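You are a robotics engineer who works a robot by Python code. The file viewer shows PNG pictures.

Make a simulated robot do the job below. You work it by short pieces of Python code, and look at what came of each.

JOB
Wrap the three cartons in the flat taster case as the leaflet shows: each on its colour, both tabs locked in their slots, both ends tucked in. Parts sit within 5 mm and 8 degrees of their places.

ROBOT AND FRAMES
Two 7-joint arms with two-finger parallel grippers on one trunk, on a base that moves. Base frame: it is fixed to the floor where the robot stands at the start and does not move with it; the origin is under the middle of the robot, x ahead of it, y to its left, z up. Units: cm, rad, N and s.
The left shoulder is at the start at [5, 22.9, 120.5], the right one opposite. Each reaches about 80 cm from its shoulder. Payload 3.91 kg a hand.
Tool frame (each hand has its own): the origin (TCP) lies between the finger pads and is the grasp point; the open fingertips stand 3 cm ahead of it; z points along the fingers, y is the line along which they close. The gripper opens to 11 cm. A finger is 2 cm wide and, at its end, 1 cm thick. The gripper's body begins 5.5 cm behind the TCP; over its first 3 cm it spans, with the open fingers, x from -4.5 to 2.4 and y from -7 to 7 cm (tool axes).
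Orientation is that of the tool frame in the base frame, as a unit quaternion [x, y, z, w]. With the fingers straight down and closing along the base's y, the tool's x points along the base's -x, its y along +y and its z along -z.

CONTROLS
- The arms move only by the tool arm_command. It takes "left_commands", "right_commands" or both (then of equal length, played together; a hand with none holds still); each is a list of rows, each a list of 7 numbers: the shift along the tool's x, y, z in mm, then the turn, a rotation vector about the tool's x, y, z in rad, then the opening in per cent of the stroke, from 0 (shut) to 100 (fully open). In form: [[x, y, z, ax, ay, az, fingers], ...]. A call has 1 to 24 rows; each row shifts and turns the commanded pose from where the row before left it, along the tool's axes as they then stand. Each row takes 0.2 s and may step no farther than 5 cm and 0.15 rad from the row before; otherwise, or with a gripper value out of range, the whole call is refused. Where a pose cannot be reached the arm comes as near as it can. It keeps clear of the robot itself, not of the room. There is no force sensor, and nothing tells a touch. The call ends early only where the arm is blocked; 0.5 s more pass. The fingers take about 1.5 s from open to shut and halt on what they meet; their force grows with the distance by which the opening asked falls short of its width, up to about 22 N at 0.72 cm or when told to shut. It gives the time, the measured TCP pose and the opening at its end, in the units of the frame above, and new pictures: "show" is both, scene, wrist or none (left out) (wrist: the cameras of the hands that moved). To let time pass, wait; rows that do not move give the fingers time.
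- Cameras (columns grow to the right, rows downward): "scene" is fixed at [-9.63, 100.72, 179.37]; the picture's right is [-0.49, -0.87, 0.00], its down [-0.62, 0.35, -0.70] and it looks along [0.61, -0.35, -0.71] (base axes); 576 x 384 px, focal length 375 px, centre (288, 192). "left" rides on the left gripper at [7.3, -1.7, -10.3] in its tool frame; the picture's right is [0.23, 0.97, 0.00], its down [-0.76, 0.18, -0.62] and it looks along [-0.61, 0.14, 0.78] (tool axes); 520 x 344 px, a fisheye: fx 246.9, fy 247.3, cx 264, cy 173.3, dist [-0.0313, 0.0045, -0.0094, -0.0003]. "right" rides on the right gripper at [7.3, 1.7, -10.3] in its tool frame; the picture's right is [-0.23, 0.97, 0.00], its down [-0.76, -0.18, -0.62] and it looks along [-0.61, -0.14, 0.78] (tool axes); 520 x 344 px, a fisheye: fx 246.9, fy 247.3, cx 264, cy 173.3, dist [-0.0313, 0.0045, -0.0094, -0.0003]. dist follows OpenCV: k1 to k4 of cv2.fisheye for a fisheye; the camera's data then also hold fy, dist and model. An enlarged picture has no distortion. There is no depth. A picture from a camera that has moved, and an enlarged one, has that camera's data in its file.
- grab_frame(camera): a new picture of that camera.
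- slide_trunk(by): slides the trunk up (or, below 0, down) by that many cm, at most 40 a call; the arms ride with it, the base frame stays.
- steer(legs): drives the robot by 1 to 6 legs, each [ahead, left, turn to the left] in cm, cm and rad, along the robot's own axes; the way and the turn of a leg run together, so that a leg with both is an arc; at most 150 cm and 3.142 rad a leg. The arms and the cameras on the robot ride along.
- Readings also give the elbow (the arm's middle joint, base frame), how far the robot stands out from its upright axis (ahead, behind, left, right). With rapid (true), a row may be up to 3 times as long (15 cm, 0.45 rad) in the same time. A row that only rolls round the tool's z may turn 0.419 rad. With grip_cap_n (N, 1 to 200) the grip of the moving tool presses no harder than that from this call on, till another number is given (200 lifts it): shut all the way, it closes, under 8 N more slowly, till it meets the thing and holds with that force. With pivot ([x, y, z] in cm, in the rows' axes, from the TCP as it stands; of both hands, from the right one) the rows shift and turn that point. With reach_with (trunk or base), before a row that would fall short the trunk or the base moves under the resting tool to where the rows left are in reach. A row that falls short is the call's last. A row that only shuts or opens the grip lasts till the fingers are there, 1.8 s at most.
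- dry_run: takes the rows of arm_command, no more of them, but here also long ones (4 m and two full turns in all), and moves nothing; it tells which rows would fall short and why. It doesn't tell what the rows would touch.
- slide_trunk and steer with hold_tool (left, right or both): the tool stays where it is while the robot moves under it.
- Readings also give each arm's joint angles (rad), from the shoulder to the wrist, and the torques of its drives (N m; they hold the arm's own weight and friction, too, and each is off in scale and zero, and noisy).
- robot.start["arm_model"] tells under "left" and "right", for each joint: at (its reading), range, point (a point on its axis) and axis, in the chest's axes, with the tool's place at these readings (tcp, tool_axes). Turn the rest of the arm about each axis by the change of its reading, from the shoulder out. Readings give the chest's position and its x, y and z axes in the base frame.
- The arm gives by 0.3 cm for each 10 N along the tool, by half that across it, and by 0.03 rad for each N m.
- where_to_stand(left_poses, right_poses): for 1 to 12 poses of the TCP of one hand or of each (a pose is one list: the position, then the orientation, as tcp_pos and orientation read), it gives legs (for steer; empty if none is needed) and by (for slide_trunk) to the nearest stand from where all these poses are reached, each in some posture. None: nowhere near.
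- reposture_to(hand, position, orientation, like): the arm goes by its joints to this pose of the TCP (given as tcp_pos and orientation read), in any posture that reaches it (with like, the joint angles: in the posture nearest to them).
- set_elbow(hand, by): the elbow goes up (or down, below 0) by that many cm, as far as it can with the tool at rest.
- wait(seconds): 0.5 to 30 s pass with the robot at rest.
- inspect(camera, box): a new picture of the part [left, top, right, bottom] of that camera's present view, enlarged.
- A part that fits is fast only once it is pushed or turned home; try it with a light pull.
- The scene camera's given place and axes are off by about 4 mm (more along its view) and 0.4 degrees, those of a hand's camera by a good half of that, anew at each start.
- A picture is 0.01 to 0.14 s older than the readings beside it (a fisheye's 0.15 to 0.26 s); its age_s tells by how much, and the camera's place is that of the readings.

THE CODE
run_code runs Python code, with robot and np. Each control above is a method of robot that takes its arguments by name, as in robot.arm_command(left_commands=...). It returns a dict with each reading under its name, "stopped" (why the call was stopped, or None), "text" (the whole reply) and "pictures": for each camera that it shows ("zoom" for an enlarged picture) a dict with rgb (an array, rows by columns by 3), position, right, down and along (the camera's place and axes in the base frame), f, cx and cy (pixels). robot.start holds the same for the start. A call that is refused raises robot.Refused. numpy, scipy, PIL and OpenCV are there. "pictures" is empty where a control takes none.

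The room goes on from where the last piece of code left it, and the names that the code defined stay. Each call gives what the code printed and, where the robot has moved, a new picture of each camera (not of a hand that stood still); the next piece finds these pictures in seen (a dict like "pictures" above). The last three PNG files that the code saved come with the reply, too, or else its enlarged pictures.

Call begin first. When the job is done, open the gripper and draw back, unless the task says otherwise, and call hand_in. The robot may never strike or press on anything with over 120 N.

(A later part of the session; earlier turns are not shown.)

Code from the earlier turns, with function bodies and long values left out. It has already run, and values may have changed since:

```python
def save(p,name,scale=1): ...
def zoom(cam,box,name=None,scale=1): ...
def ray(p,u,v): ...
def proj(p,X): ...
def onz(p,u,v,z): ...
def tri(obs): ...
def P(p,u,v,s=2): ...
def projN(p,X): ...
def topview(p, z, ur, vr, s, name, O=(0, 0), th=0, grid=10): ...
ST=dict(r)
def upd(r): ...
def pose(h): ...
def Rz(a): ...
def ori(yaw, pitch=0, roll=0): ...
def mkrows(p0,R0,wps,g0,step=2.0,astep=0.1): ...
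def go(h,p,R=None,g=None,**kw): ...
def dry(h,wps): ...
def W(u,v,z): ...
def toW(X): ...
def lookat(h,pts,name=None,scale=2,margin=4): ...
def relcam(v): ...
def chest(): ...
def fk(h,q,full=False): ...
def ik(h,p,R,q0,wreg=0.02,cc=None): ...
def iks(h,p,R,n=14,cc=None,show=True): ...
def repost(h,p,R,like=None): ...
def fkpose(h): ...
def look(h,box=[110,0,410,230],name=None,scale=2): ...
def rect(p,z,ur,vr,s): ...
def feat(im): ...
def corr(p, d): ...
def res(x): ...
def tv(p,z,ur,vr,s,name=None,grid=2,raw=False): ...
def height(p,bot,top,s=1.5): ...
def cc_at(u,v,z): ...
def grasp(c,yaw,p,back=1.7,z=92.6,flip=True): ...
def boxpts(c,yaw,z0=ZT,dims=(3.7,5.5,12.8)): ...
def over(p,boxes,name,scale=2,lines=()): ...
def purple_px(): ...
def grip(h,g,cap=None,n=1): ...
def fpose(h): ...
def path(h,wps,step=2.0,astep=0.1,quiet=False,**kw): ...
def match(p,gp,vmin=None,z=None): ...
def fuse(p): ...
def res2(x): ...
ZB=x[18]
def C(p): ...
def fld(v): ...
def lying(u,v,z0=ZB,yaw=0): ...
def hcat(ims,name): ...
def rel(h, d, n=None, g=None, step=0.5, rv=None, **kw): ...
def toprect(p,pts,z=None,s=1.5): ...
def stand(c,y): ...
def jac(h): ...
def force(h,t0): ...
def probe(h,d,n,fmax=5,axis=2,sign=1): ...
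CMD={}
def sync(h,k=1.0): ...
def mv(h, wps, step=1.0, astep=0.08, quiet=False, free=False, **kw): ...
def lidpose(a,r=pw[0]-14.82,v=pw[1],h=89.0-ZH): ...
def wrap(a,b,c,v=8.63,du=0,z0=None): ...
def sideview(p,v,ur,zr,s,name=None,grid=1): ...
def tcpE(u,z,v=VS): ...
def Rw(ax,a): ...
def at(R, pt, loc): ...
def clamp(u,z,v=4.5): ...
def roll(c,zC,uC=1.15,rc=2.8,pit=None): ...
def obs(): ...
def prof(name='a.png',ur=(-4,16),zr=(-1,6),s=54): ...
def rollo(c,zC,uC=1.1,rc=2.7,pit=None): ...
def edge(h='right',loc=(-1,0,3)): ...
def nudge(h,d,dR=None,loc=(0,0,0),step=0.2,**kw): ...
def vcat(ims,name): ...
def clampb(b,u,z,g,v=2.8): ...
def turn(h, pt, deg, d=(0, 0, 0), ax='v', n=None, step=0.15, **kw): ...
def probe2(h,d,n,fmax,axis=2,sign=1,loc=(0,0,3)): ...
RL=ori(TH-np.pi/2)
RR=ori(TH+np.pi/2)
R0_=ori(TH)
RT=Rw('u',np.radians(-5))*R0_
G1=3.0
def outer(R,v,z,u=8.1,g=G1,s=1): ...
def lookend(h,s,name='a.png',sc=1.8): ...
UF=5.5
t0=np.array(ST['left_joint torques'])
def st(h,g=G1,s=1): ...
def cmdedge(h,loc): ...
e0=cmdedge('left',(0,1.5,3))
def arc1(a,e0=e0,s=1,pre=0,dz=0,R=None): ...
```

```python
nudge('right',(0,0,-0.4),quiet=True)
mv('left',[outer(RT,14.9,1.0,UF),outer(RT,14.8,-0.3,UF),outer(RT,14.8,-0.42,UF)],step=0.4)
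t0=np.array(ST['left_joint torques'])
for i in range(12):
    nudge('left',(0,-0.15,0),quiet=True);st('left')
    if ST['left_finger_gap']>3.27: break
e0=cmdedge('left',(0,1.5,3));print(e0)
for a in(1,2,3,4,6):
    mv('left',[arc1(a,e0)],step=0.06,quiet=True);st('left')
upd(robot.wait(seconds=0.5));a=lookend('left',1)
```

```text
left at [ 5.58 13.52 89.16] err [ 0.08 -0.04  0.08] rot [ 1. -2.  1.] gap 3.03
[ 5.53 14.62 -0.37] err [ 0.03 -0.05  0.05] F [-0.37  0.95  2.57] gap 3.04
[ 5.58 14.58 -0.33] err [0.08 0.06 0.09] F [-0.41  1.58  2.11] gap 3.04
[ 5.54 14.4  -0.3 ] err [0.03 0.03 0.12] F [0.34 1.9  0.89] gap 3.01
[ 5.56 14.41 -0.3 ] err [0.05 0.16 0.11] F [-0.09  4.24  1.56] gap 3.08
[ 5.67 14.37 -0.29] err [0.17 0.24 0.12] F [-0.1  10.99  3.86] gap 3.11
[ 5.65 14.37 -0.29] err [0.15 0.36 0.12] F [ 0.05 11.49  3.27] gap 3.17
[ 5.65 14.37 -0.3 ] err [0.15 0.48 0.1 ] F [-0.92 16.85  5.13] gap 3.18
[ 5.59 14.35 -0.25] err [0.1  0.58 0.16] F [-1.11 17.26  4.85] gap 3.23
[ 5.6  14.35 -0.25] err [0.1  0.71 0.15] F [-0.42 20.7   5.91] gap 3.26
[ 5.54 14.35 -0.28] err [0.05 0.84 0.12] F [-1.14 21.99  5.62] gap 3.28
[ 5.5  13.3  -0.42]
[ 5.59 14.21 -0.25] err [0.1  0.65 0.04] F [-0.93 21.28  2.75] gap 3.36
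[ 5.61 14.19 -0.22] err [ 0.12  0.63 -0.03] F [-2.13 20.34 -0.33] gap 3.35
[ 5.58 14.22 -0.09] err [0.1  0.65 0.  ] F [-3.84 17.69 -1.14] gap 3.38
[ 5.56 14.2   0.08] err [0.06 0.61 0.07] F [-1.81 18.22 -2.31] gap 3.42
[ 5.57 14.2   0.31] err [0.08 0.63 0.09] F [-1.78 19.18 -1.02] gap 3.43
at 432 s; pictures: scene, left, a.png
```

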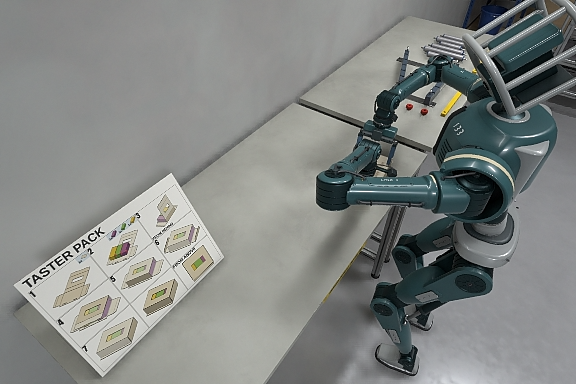

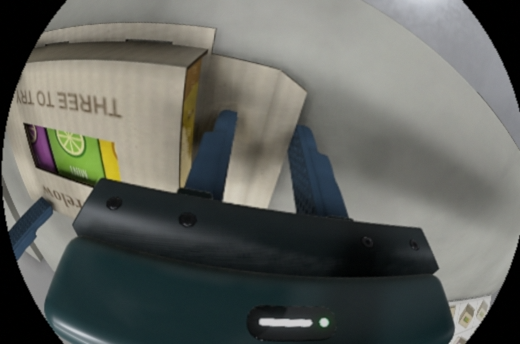

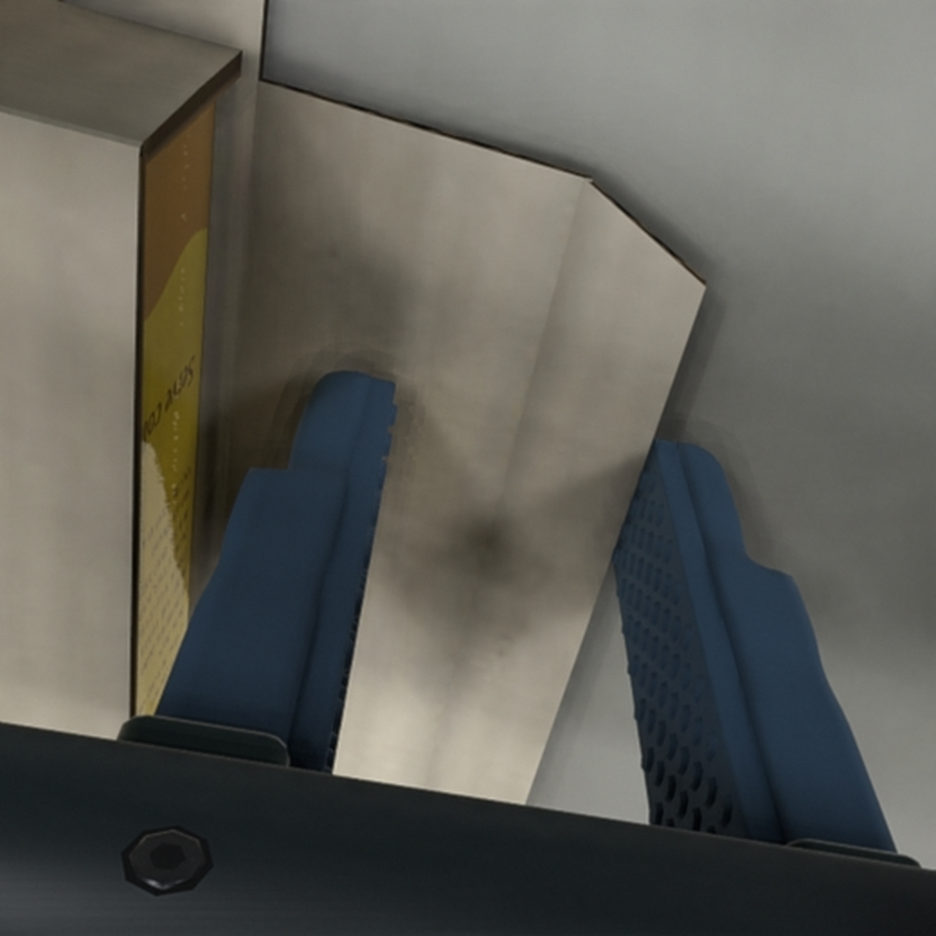

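```python
for a,pre in((9,0.05),(12,0.15),(16,0.3),(20,0.4),(25,0.45),(30,0.5)):
    mv('left',[arc1(a,e0,pre=pre)],step=0.15,quiet=True);st('left')
for a,pre,dz in((35,0.55,-0.05),(40,0.55,-0.1),(45,0.55,-0.15)):
    mv('left',[arc1(a,e0,pre=pre,dz=dz)],step=0.2,quiet=True);st('left')
upd(robot.wait(seconds=0.5));a=lookend('left',1)
def flap(al,ph,s=1):
    al=np.radians(al);t=al+np.radians(ph);H=np.array([8.65,-0.3]);P1=H+4.05*np.array([np.cos(al),np.sin(al)]);P2=P1+1.81*np.array([np.cos(t),np.sin(t)])
    return [W(u,s*p[0],ZB+p[1]) for u,p in((1.54,H),(1.54,P1),(2.3,P2),(13.86,P2),(14.62,P1),(1.54,P1))]
over(a,[],'a.png',1.8,[flap(45,0)])
```

```text
[ 5.58 14.18  0.53] err [0.09 0.6  0.01] F [-2.21 20.59  0.31] gap 3.41
[ 5.64 14.08  0.89] err [0.14 0.52 0.08] F [-1.75 14.32  0.39] gap 3.32
[ 5.55 13.99  1.31] err [0.05 0.42 0.11] F [-0.84 11.38  0.35] gap 3.26
[ 5.63 13.87  1.56] err [ 0.13  0.36 -0.02] F [-1.14 10.41 -0.12] gap 3.23
[ 5.67 13.7   2.22] err [0.17 0.32 0.16] F [-0.86  9.79  0.44] gap 3.25
[ 5.61 13.4   2.58] err [0.1  0.2  0.07] F [-1.02 12.28  3.04] gap 3.27
[ 5.63 12.92  3.06] err [ 0.12 -0.    0.18] F [-0.74  8.54  4.2 ] gap 3.17
[ 5.59 12.66  3.25] err [0.08 0.11 0.02] F [-0.85  5.22  0.65] gap 3.11
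[ 5.57 12.37  3.58] err [0.07 0.25 0.02] F [0.61 9.24 0.06] gap 2.95
at 442 s; pictures: scene, left, a.png
```

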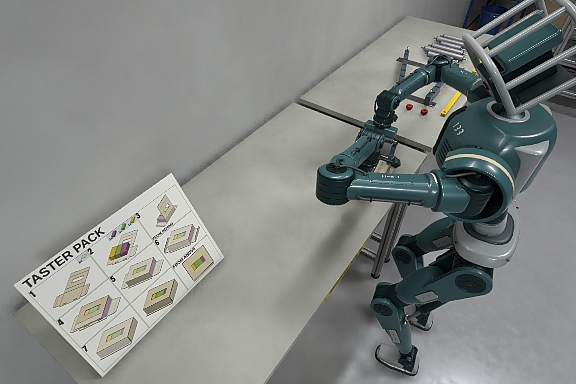

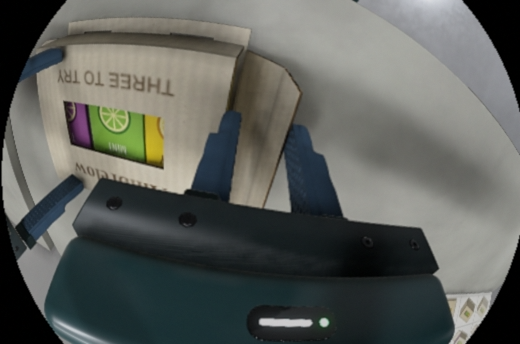

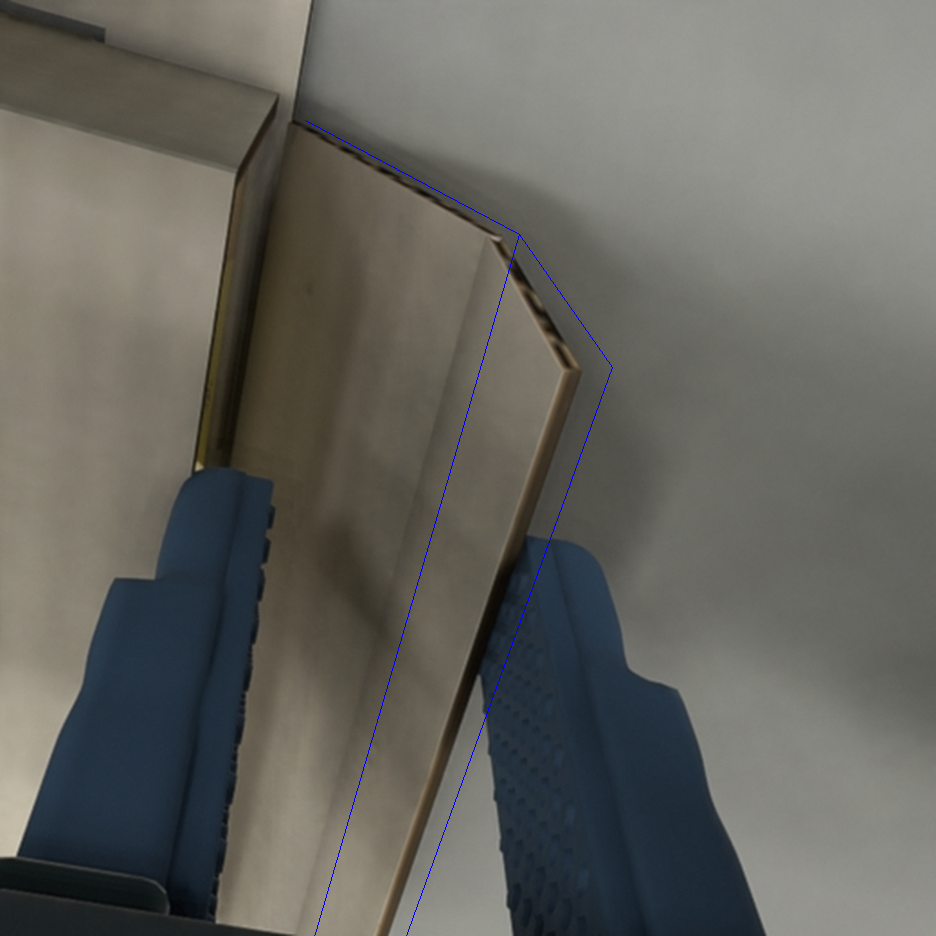

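```python
mv('left',[outer(RT,12.35,3.65,UF)],step=0.15,quiet=True)
for g in(2.5,2.0,1.5):
    p,R=outer(RT,12.3,3.65,UF,g=g);mv('left',[(p,R,g/0.11,2)],quiet=True)
st('left')
p,R=outer(R0_,11.25,3.7,UF,g=1.5);mv('left',[(p,R)],step=0.15,astep=0.02);st('left')
upd(robot.wait(seconds=0.5));a=lookend('left',1)
over(a,[],'a.png',1.8,[flap(62,0),[W(1.1,8.63,ZB+4.2),W(14.95,8.63,ZB+4.2)]])
```

```text
[ 5.69 12.35  3.66] err [0.2  0.05 0.01] F [-0.92  0.2   0.5 ] gap 1.49
left at [ 5.6  10.43 93.3 ] err [ 0.1  -0.07  0.22] rot [ 2. -8.  2.] gap 1.54
[ 5.62 11.2   3.92] err [ 0.1  -0.07  0.22] F [-1.    2.44  0.95] gap 1.54
at 448 s; pictures: scene, left, a.png
```

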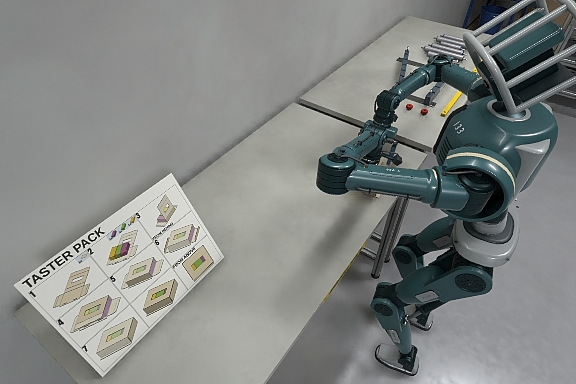

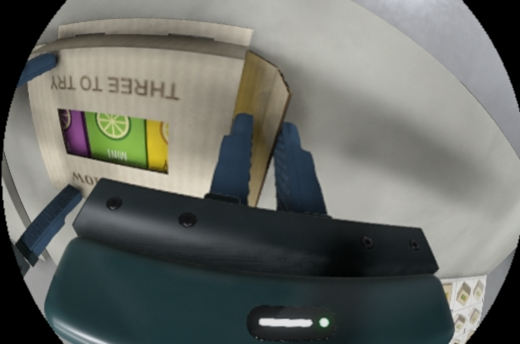

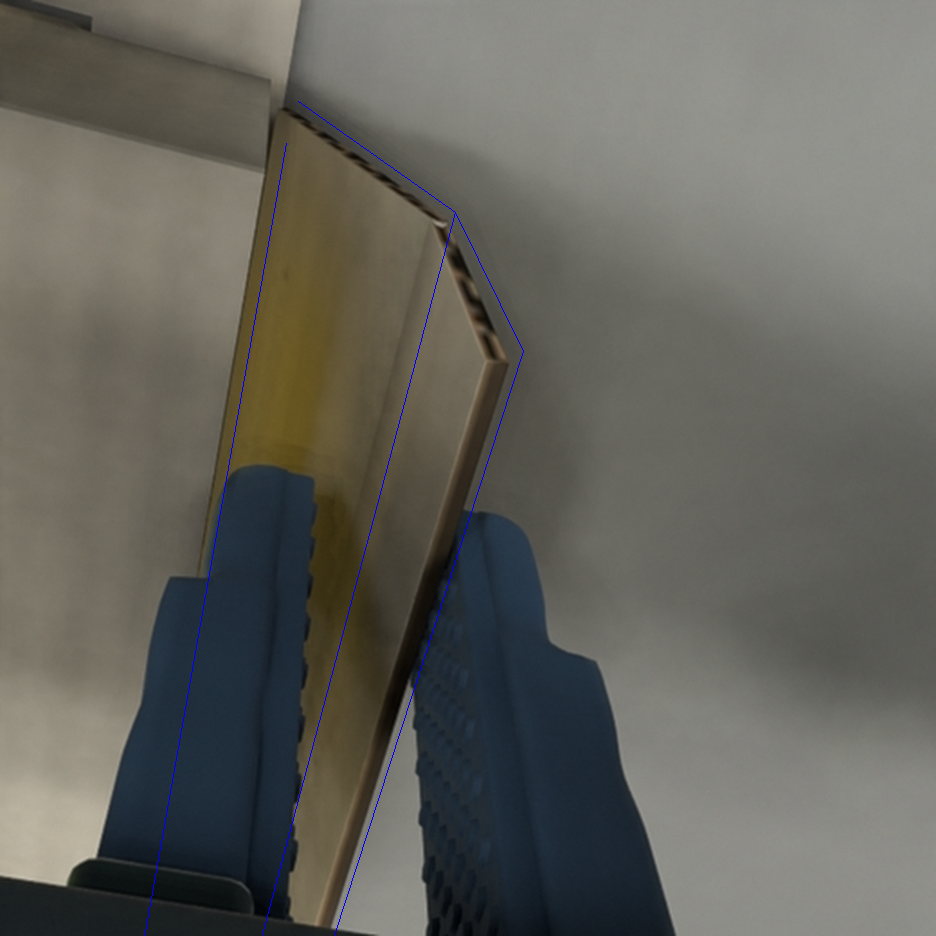

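```python
O=W(0,-0.17,0)[:2]
nudge('left',(0,0,-0.3),step=0.1,quiet=True)
p,R=CMD['left'];print(toW(p),edge('left'))
dv=W(0,1,0)-W(0,0,0)
mv('left',[(p-0.1*dv,R,1.0/0.11,2),(p-0.17*dv,R,0.6/0.11,2)],quiet=True)
grip('left',0,200,3)
print(edge('left'),force('left',t0))
upd(robot.wait(seconds=0.5));a=lookend('left',1)
over(a,[],'a.png',1.8,[flap(62,28),[W(1.1,8.63,ZB+4.2),W(14.95,8.63,ZB+4.2)]])
```

```text
[ 5.5  10.67 92.78] [ 6.65 10.69  3.6 ]
left gap 0.7 None
[ 6.66 10.35  3.67] [-1.96  0.08  0.32]
at 457 s; pictures: scene, left, a.png
```

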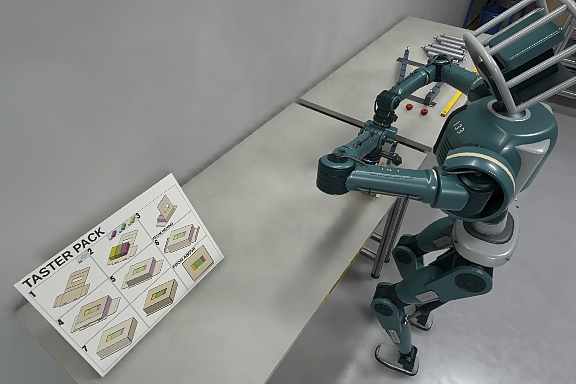

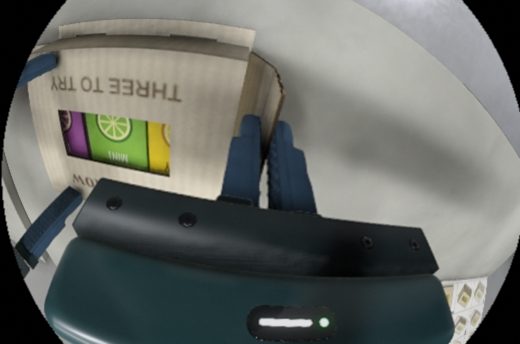

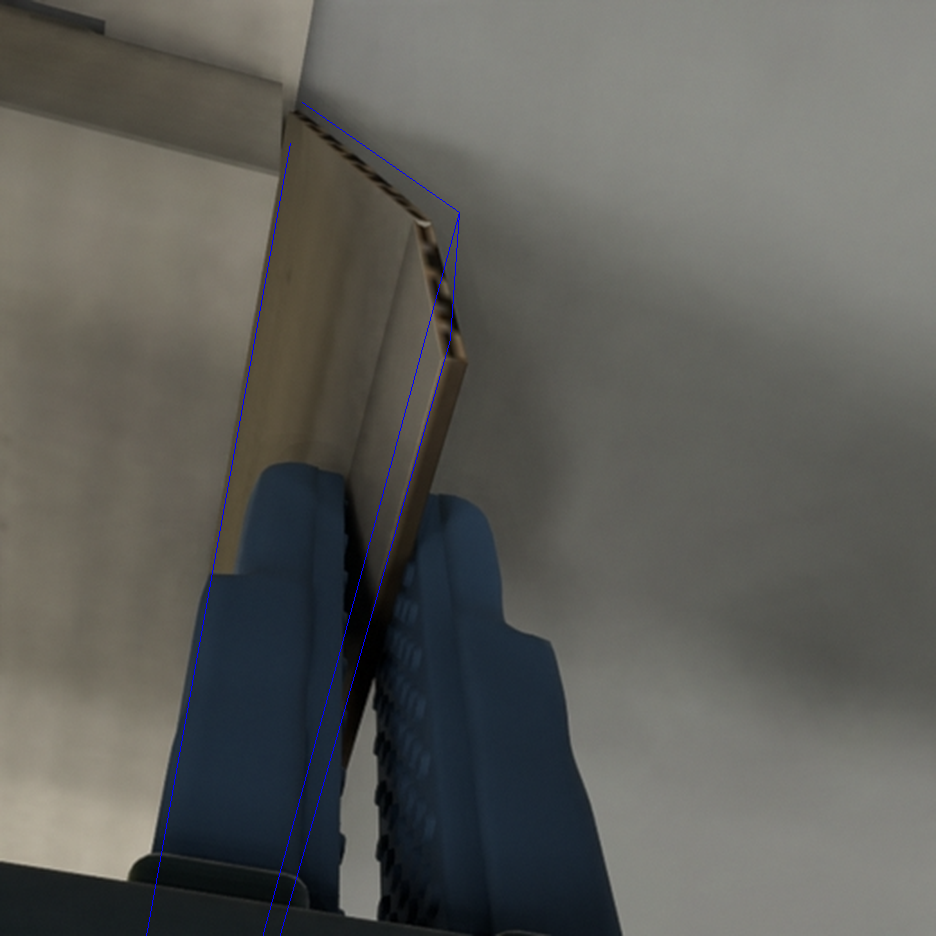

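```python
def onu(p,px,u,sc=1.8):
    o,d=ray(C(p),px[0]/sc,px[1]/sc);ow=toW(o);dw=toW(o+d)-ow;X=ow+dw*(u-ow[0])/dw[0];return X-[0,0,ZB]
for uo in(0,0.1,0.15):
    A1,A2,A3=onu(a,(297,110),1.54+uo),onu(a,(424,222),1.54+uo),onu(a,(455,360),2.3+uo)
    print(A1,A2,A3,np.linalg.norm(A2-A1),np.linalg.norm((A3-A2)[1:]),np.degrees(np.arctan2(*(A2-A1)[:0:-1])),np.degrees(np.arctan2(*(A3-A2)[:0:-1])))
s_=lookat('scene',[W(0,7,ZB),W(0,14,ZB),W(16,14,ZB),W(16,7,ZB+6)],'b.png',1.6)
b=lookat('right',[W(0,7,ZB+4),W(0,14,ZB+4),W(16,14,ZB+7),W(16,7,ZB+7)],'c.png',1.6)
```

```text
[1.54 8.61 0.22] [ 1.54 10.11  4.04] [ 2.3  10.57  5.65] 4.100797478327758 1.673741890970977 68.42717158299172 74.3232847077454
[ 1.64  8.6  -0.31] [ 1.64 10.16  3.62] [ 2.4  10.61  5.36] 4.233030555931674 1.7936916892928678 68.4271715829917 75.2994379395287
[ 1.69  8.6  -0.58] [ 1.69 10.18  3.41] [ 2.45 10.64  5.21] 4.299147094733627 1.8538428653931316 68.42717158299166 75.74008090152057
at 457 s; pictures: b.png, c.png
```

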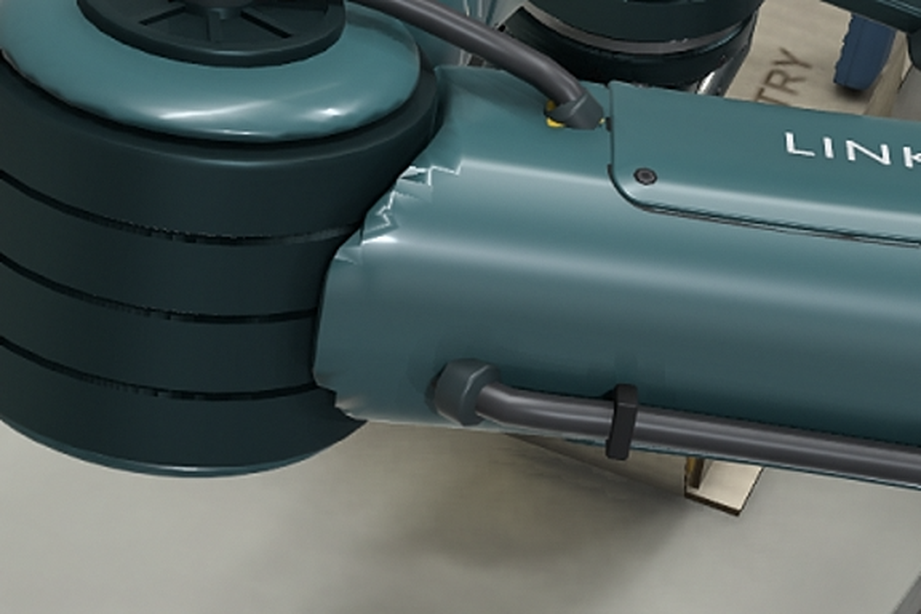

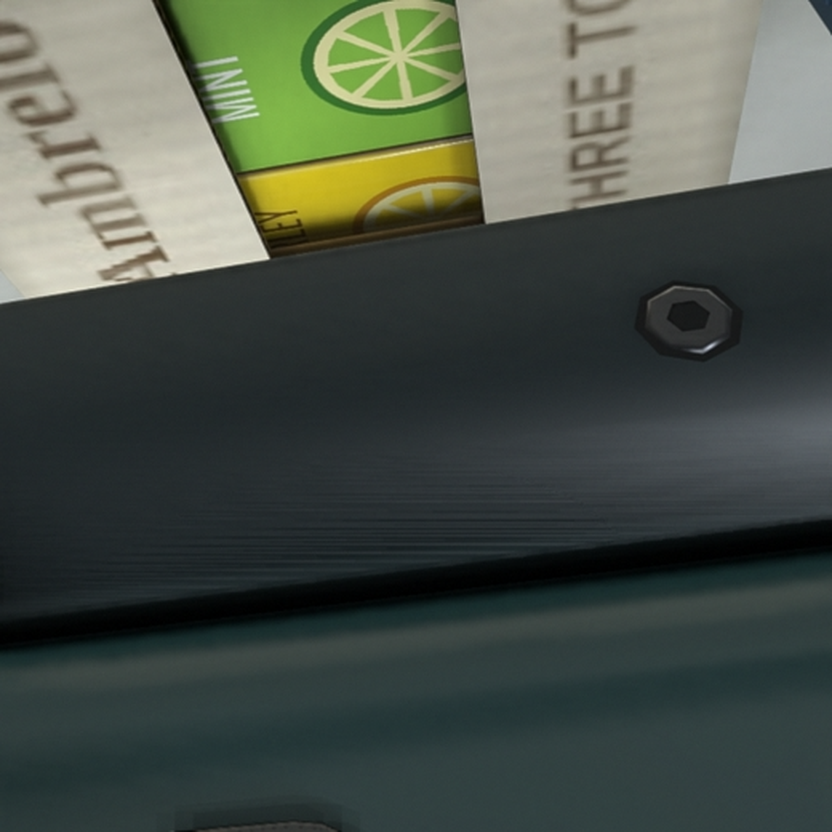

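```python
upd(robot.wait(seconds=2));print(ST['left_finger_gap'])
pc0=cmdedge('left',(0,0,3));print(pc0)
def arc2(al,al0=68.4,R=None,pc=pc0,s=1,dv=0,dz=0):
    a,b=np.radians(al),np.radians(al0);R=R0_ if R is None else R
    return at(R,(pc[0],pc[1]+s*(4.15*(np.cos(a)-np.cos(b))+dv),pc[2]+4.15*(np.sin(a)-np.sin(b))+dz),[0,0,3]),R
t0=np.array(ST['left_joint torques'])
for al in(64,60,56,52,48):
    mv('left',[arc2(al)],step=0.15,quiet=True);print(al,edge('left',(0,0,3)),toW(fpose('left')[0])-toW(CMD['left'][0]),force('left',t0),ST['left_finger_gap'])
upd(robot.wait(seconds=0.5));a=lookend('left',1)
over(a,[],'a.png',1.8,[flap(48,30),[W(1.1,8.63,ZB+4.2),W(14.95,8.63,ZB+4.2)]])
```

```text
0.7
[ 5.5 10.5  3.4]
64 [ 5.66 10.67  3.48] [ 0.16 -0.11  0.21] [ 0.45 -1.49  2.83] 0.71
60 [ 5.7  10.91  3.4 ] [ 0.19 -0.12  0.27] [ 2.58 -2.71  1.  ] 0.75
56 [ 5.61 11.1   3.26] [ 0.1  -0.17  0.27] [ 1.58 -1.68  2.83] 0.75
52 [ 5.63 11.39  3.06] [ 0.13 -0.12  0.25] [-0.08 -3.54  2.81] 0.83
48 [ 5.64 11.66  2.86] [ 0.14 -0.06  0.23] [ 1.21 -3.09  3.1 ] 0.83
at 463 s; pictures: scene, left, a.png
```

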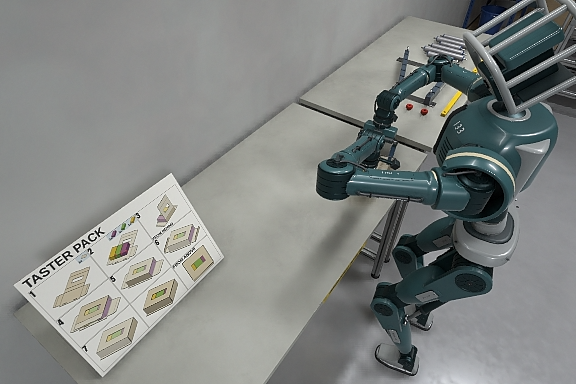

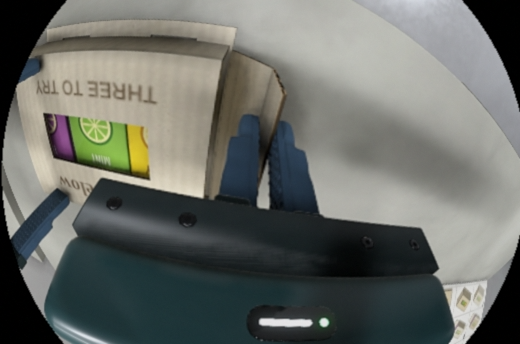

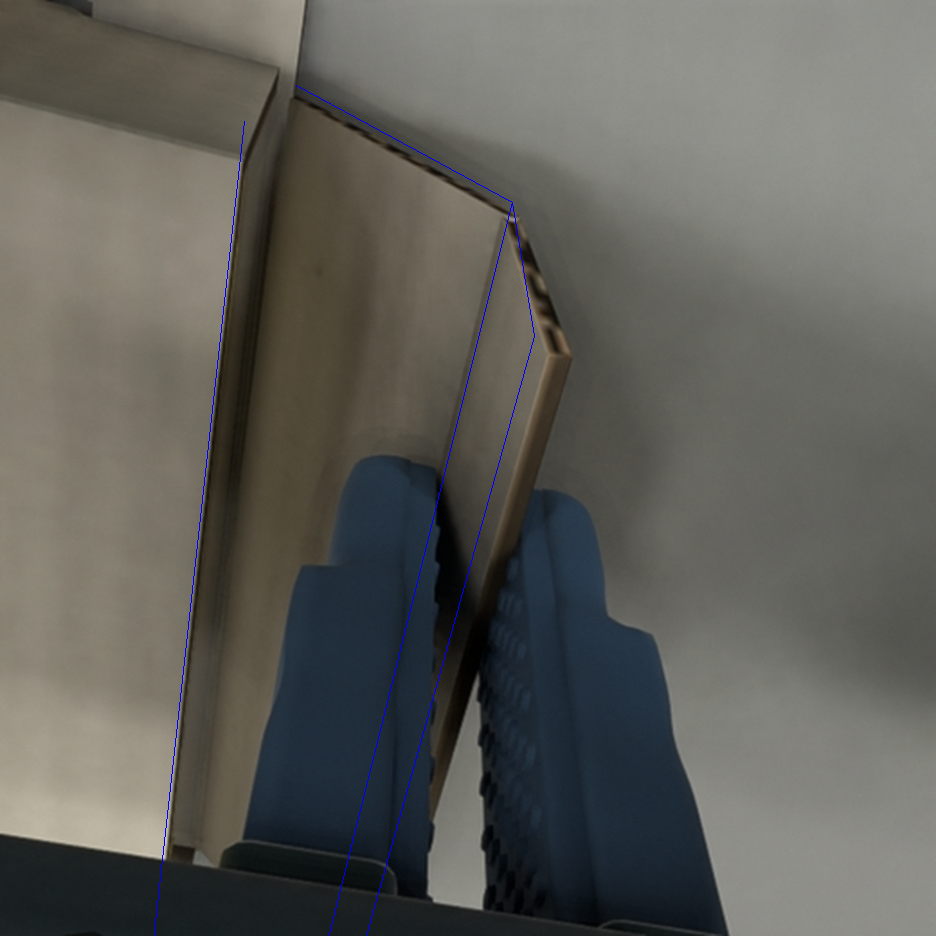

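```python
for al in(42,36,30,24,18,12,7):
    k=(48-al)/41
    mv('left',[arc2(al,dz=0.25*k,dv=-0.0*k)],step=0.15,quiet=True);print(al,edge('left',(0,0,3)),toW(fpose('left')[0])-toW(CMD['left'][0]),force('left',t0),ST['left_finger_gap'])
upd(robot.wait(seconds=0.5));a=lookend('left',1)
over(a,[],'a.png',1.8,[flap(7,65),[W(1.1,8.63,ZB+4.2),W(14.95,8.63,ZB+4.2)]])
```

```text
42 [ 5.65 11.85  2.7 ] [ 0.15 -0.17  0.34] [ 0.96 -3.26  3.5 ] 0.84
36 [ 5.68 12.13  2.39] [ 0.18 -0.18  0.34] [ 0.45 -0.82  5.89] 0.84
30 [ 5.64 12.4   2.06] [ 0.14 -0.13  0.33] [ 0.34 -2.92  5.95] 0.85
24 [ 5.65 12.56  1.76] [ 0.15 -0.19  0.38] [ 1.63 -3.21  4.28] 0.88
18 [ 5.44 12.49  1.24] [-0.07 -0.38  0.23] [  3.08 -10.75   1.12] 0.29
12 [ 5.54 12.64  0.88] [ 0.03 -0.35  0.25] [  1.72 -11.89   0.73] 0.26
7 [ 5.5  12.63  0.47] [-0.   -0.42  0.17] [  1.26 -11.98   0.48] 0.24
at 470 s; pictures: scene, left, a.png
```

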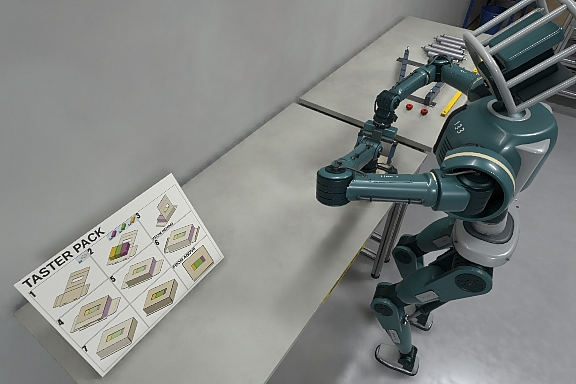

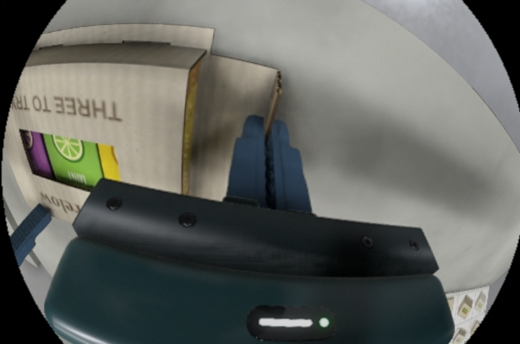

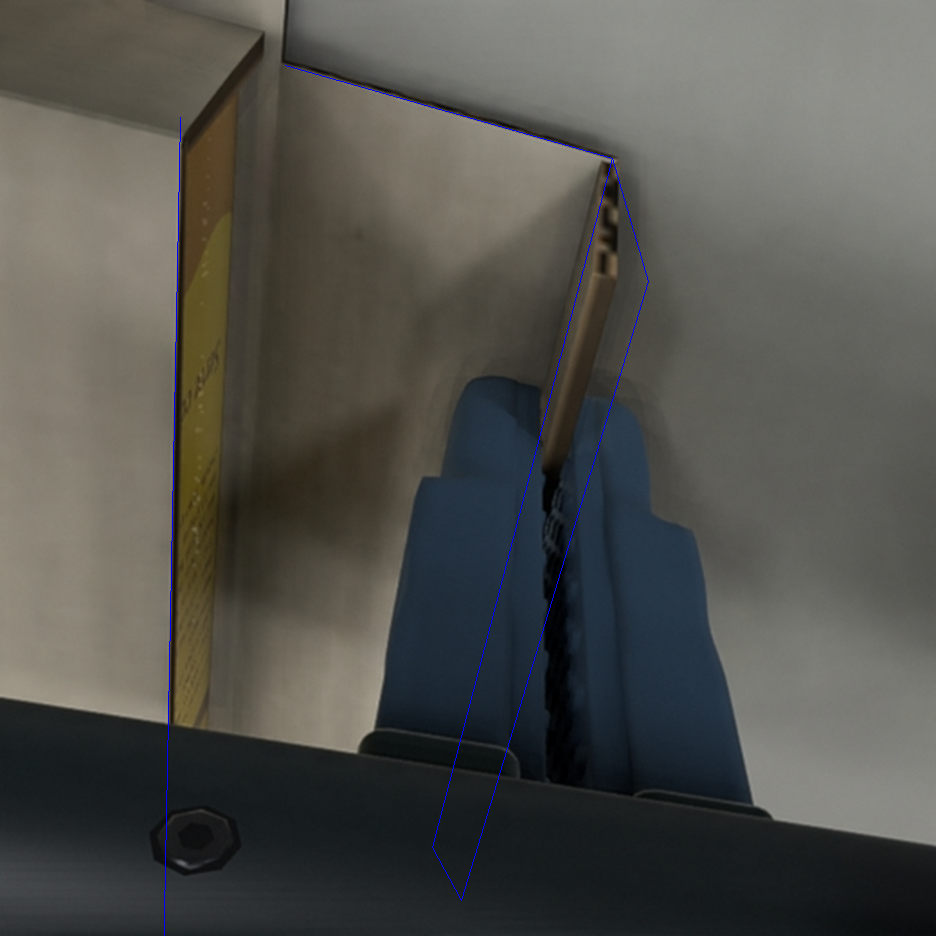

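```python
nudge('left',(0,-0.38,0),step=0.1)
grip('left',2.4/0.11)
nudge('left',(0,0.3,5.0),step=0.5)
upd(robot.wait(seconds=1));a=lookend('left',1)
over(a,[],'a.png',1.8,[flap(20,60),[W(1.1,8.63,ZB+4.2),W(14.95,8.63,ZB+4.2)]])
```

```text
left at [ 5.52 12.78 89.72] err [0.02 0.07 0.05] rot [-3. -1.  0.] gap 0.23
left gap 2.43 None
left at [ 5.6  12.92 94.6 ] err [ 0.1  -0.09 -0.08] rot [-3. -4.  0.] gap 2.44
at 475 s; pictures: scene, left, a.png
```

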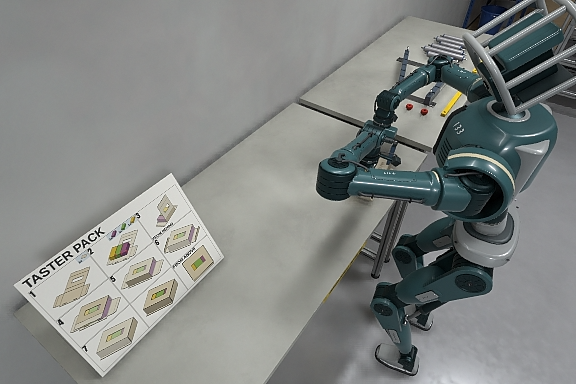

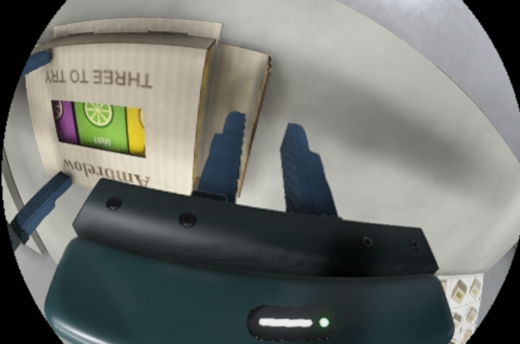

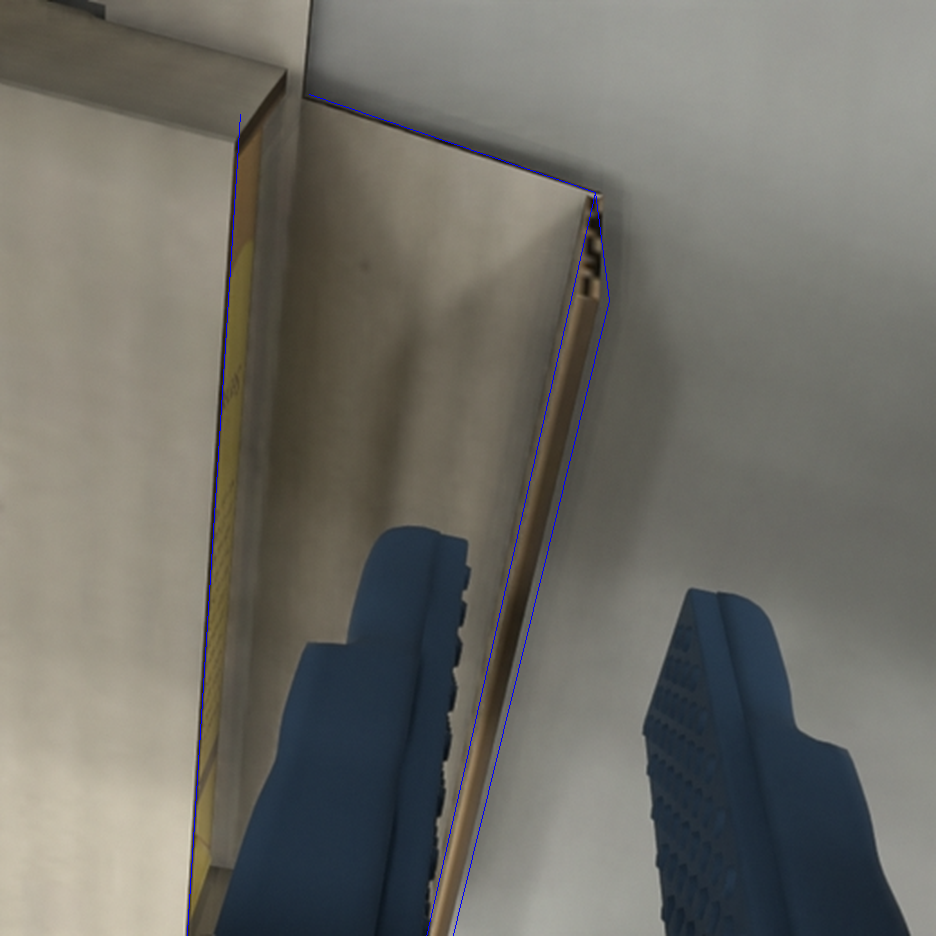

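```python
def side(gam,s=1): return Rw('u',np.radians(-s*gam))*(RL if s==1 else RR)
print(toW(side(35).apply([0,0,1])+W(0,0,0)),toW(side(35).apply([1,0,0])+W(0,0,0)))
mv('left',[(W(7,16,97),R0_),(W(8.08,19,96),side(15),55),(at(side(35),(8.08,15,5),[0,0,3]),side(35))],step=1.5,astep=0.12,free=True);print(ST['left_joint angles'])
upd(robot.wait(seconds=0.5))
def lookside(h,s,name='a.png',sc=2):
    return lookat(h,[W(0,s*8.6,ZB+5),W(0,s*13.5,ZB-0.5),W(16,s*13.5,ZB-0.5),W(16,s*8.6,ZB+5)],name,sc,margin=2)
def lidl(s): return [W(1.1,s*8.63,ZB-0.0),W(1.1,s*8.63,ZB+4.2),W(14.95,s*8.63,ZB+4.2),W(14.95,s*8.63,ZB-0.3)]
a=lookside('left',1);over(a,[],'b.png',2,[flap(20,68),lidl(1)])
```

```text
[-0.   -0.57 -0.82] [-0.    0.82 -0.57]
left at [ 8.22 16.62 94.05] err [ 0.14 -0.1   0.21] rot [-0. -2.  0.] gap 6.06
[1.497, 1.011, -1.798, 2.166, 1.667, -0.799, -0.518]
at 480 s; pictures: scene, left, a.png, b.png
```

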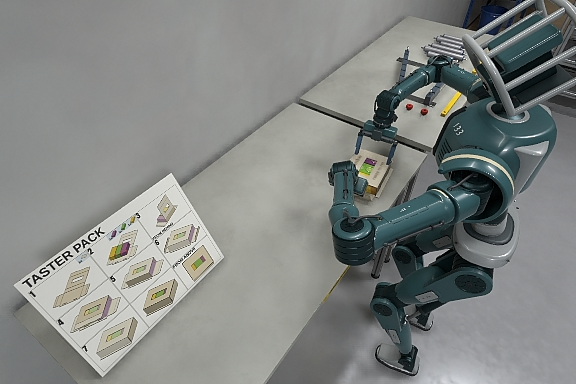

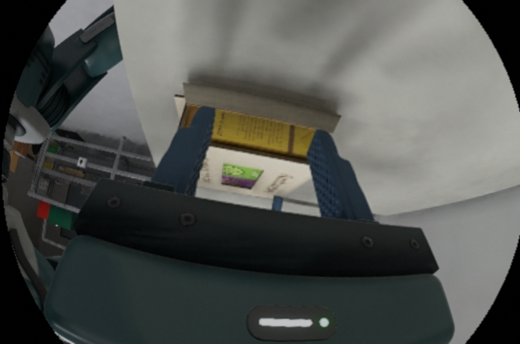

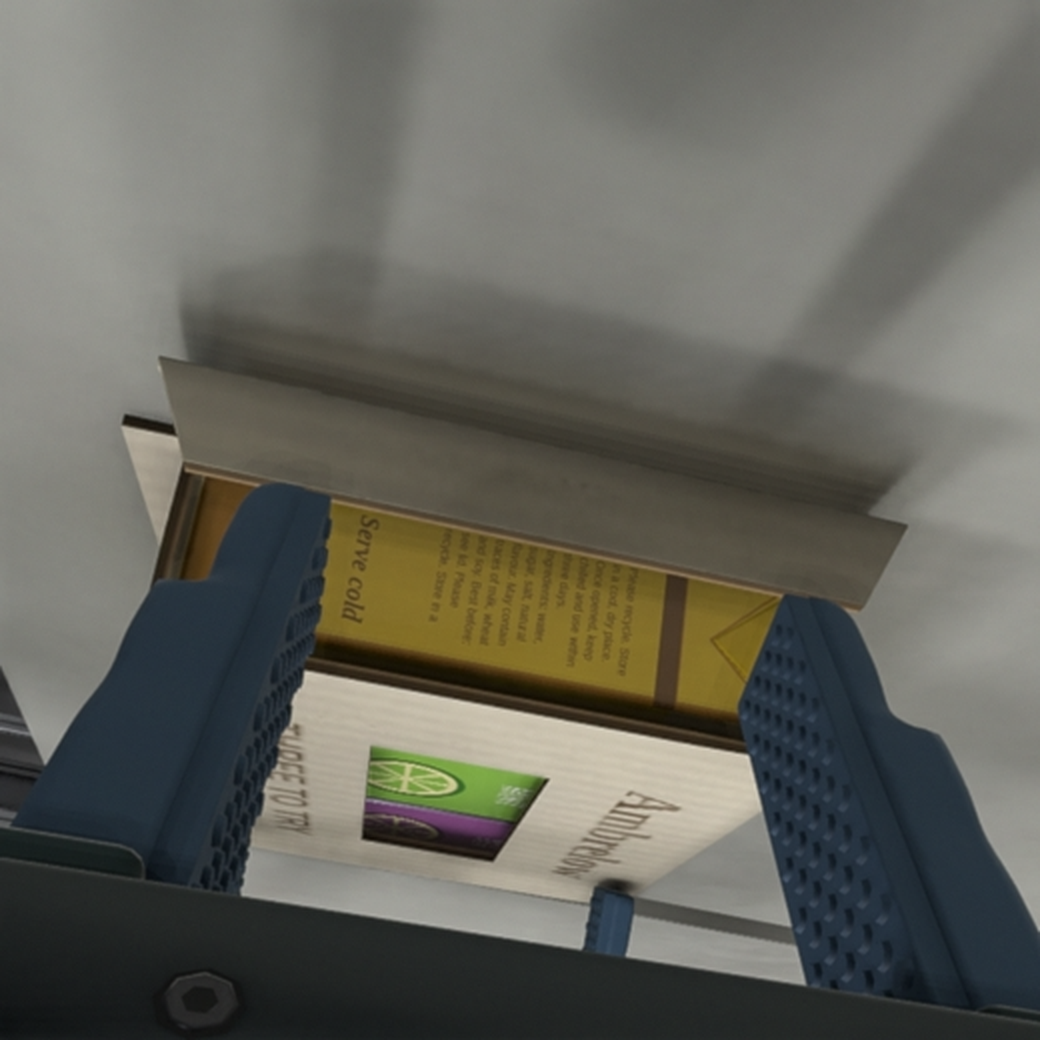

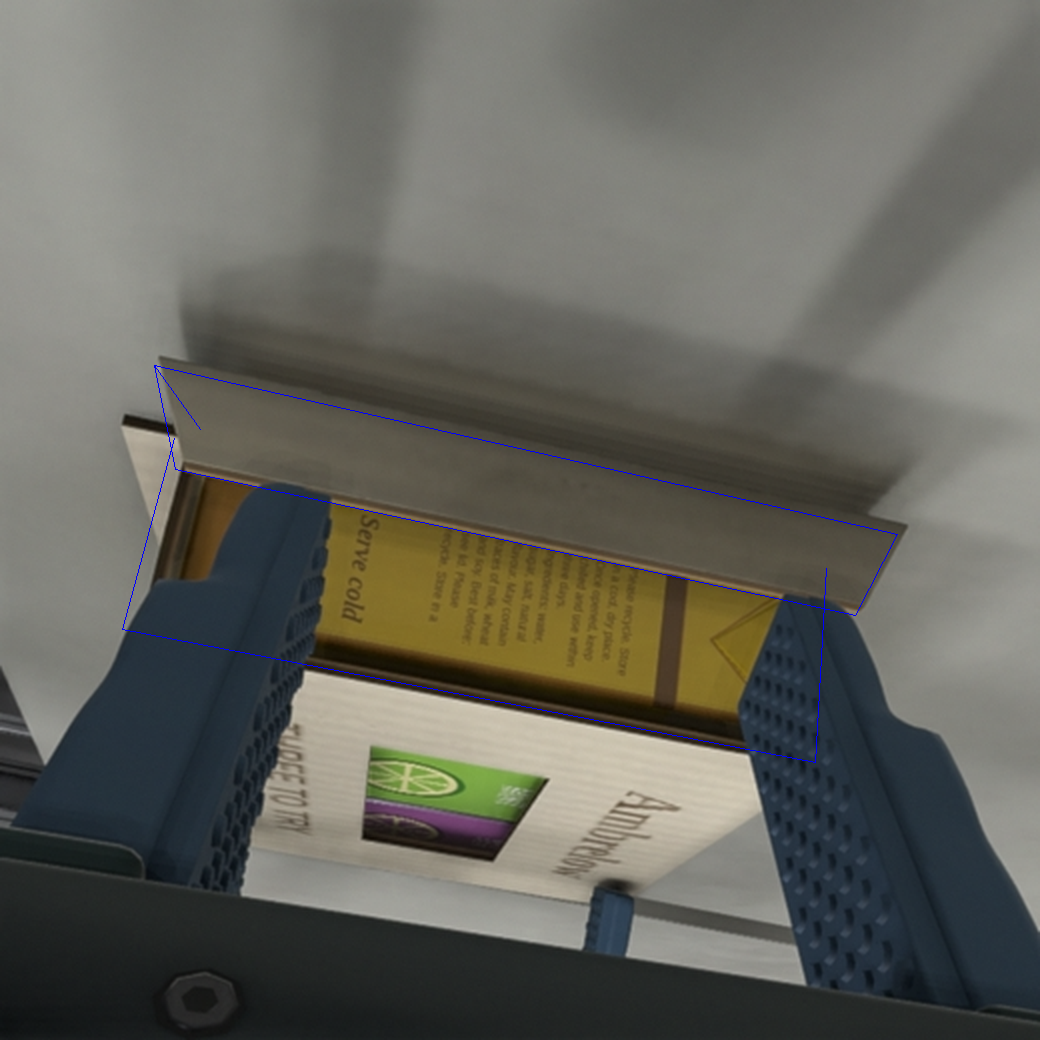

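```python
def e2(a): a=np.radians(a);return np.array([np.cos(a),np.sin(a)])
H1=np.array([8.65,-0.2])
def Tc(al,ph): return H1+4.08*e2(al)+1.78*e2(al+ph)+0.125*e2(al+ph-90)
def face(pt,gam=35,s=1,x=0,u=8.08): R=side(gam,s);return at(R,(u,s*pt[0],pt[1]),[x,0,3]),R
n35=np.array([np.sin(np.radians(35)),np.cos(np.radians(35))])
mv('left',[face(Tc(18.5,69)+0.6*n35)],step=0.7,free=True)
t0=np.array(ST['left_joint torques'])
mv('left',[face(Tc(*x)) for x in((18.5,69),(12,76),(6,84),(2,92),(0,100),(0,106),(0,112))],step=0.15);print(force('left',t0),edge('left',(0,0,3)),Tc(0,112))
upd(robot.wait(seconds=0.5))
a=lookside('left',1);over(a,[],'a.png',2,[flap(0,112),lidl(1)])
mv('left',[face(Tc(0,112)+2.5*n35)],step=0.3)
mv('left',[face((15,5))],step=0.8,free=True)
upd(robot.wait(seconds=1))
a=lookside('left',1);over(a,[],'b.png',2,[flap(15,95),lidl(1)])
```

```text
left at [ 8.12 14.65 92.09] err [ 0.04 -0.14 -0.11] rot [ 3. -3. -0.] gap 6.06
left at [ 8.11 14.15 90.31] err [ 0.03  0.25 -0.02] rot [4. 1. 1.] gap 6.03
[-2.83  6.31  4.67] [ 8.11 12.44  1.47] [12.18  1.5 ]
left at [ 8.02 15.39 92.37] err [-0.06  0.06 -0.01] rot [ 2. -2.  0.] gap 6.05
left at [ 8.05 16.84 93.85] err [-0.03  0.12  0.02] rot [ 3. -1.  2.] gap 6.05
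at 490 s; pictures: scene, a.png, b.png
```

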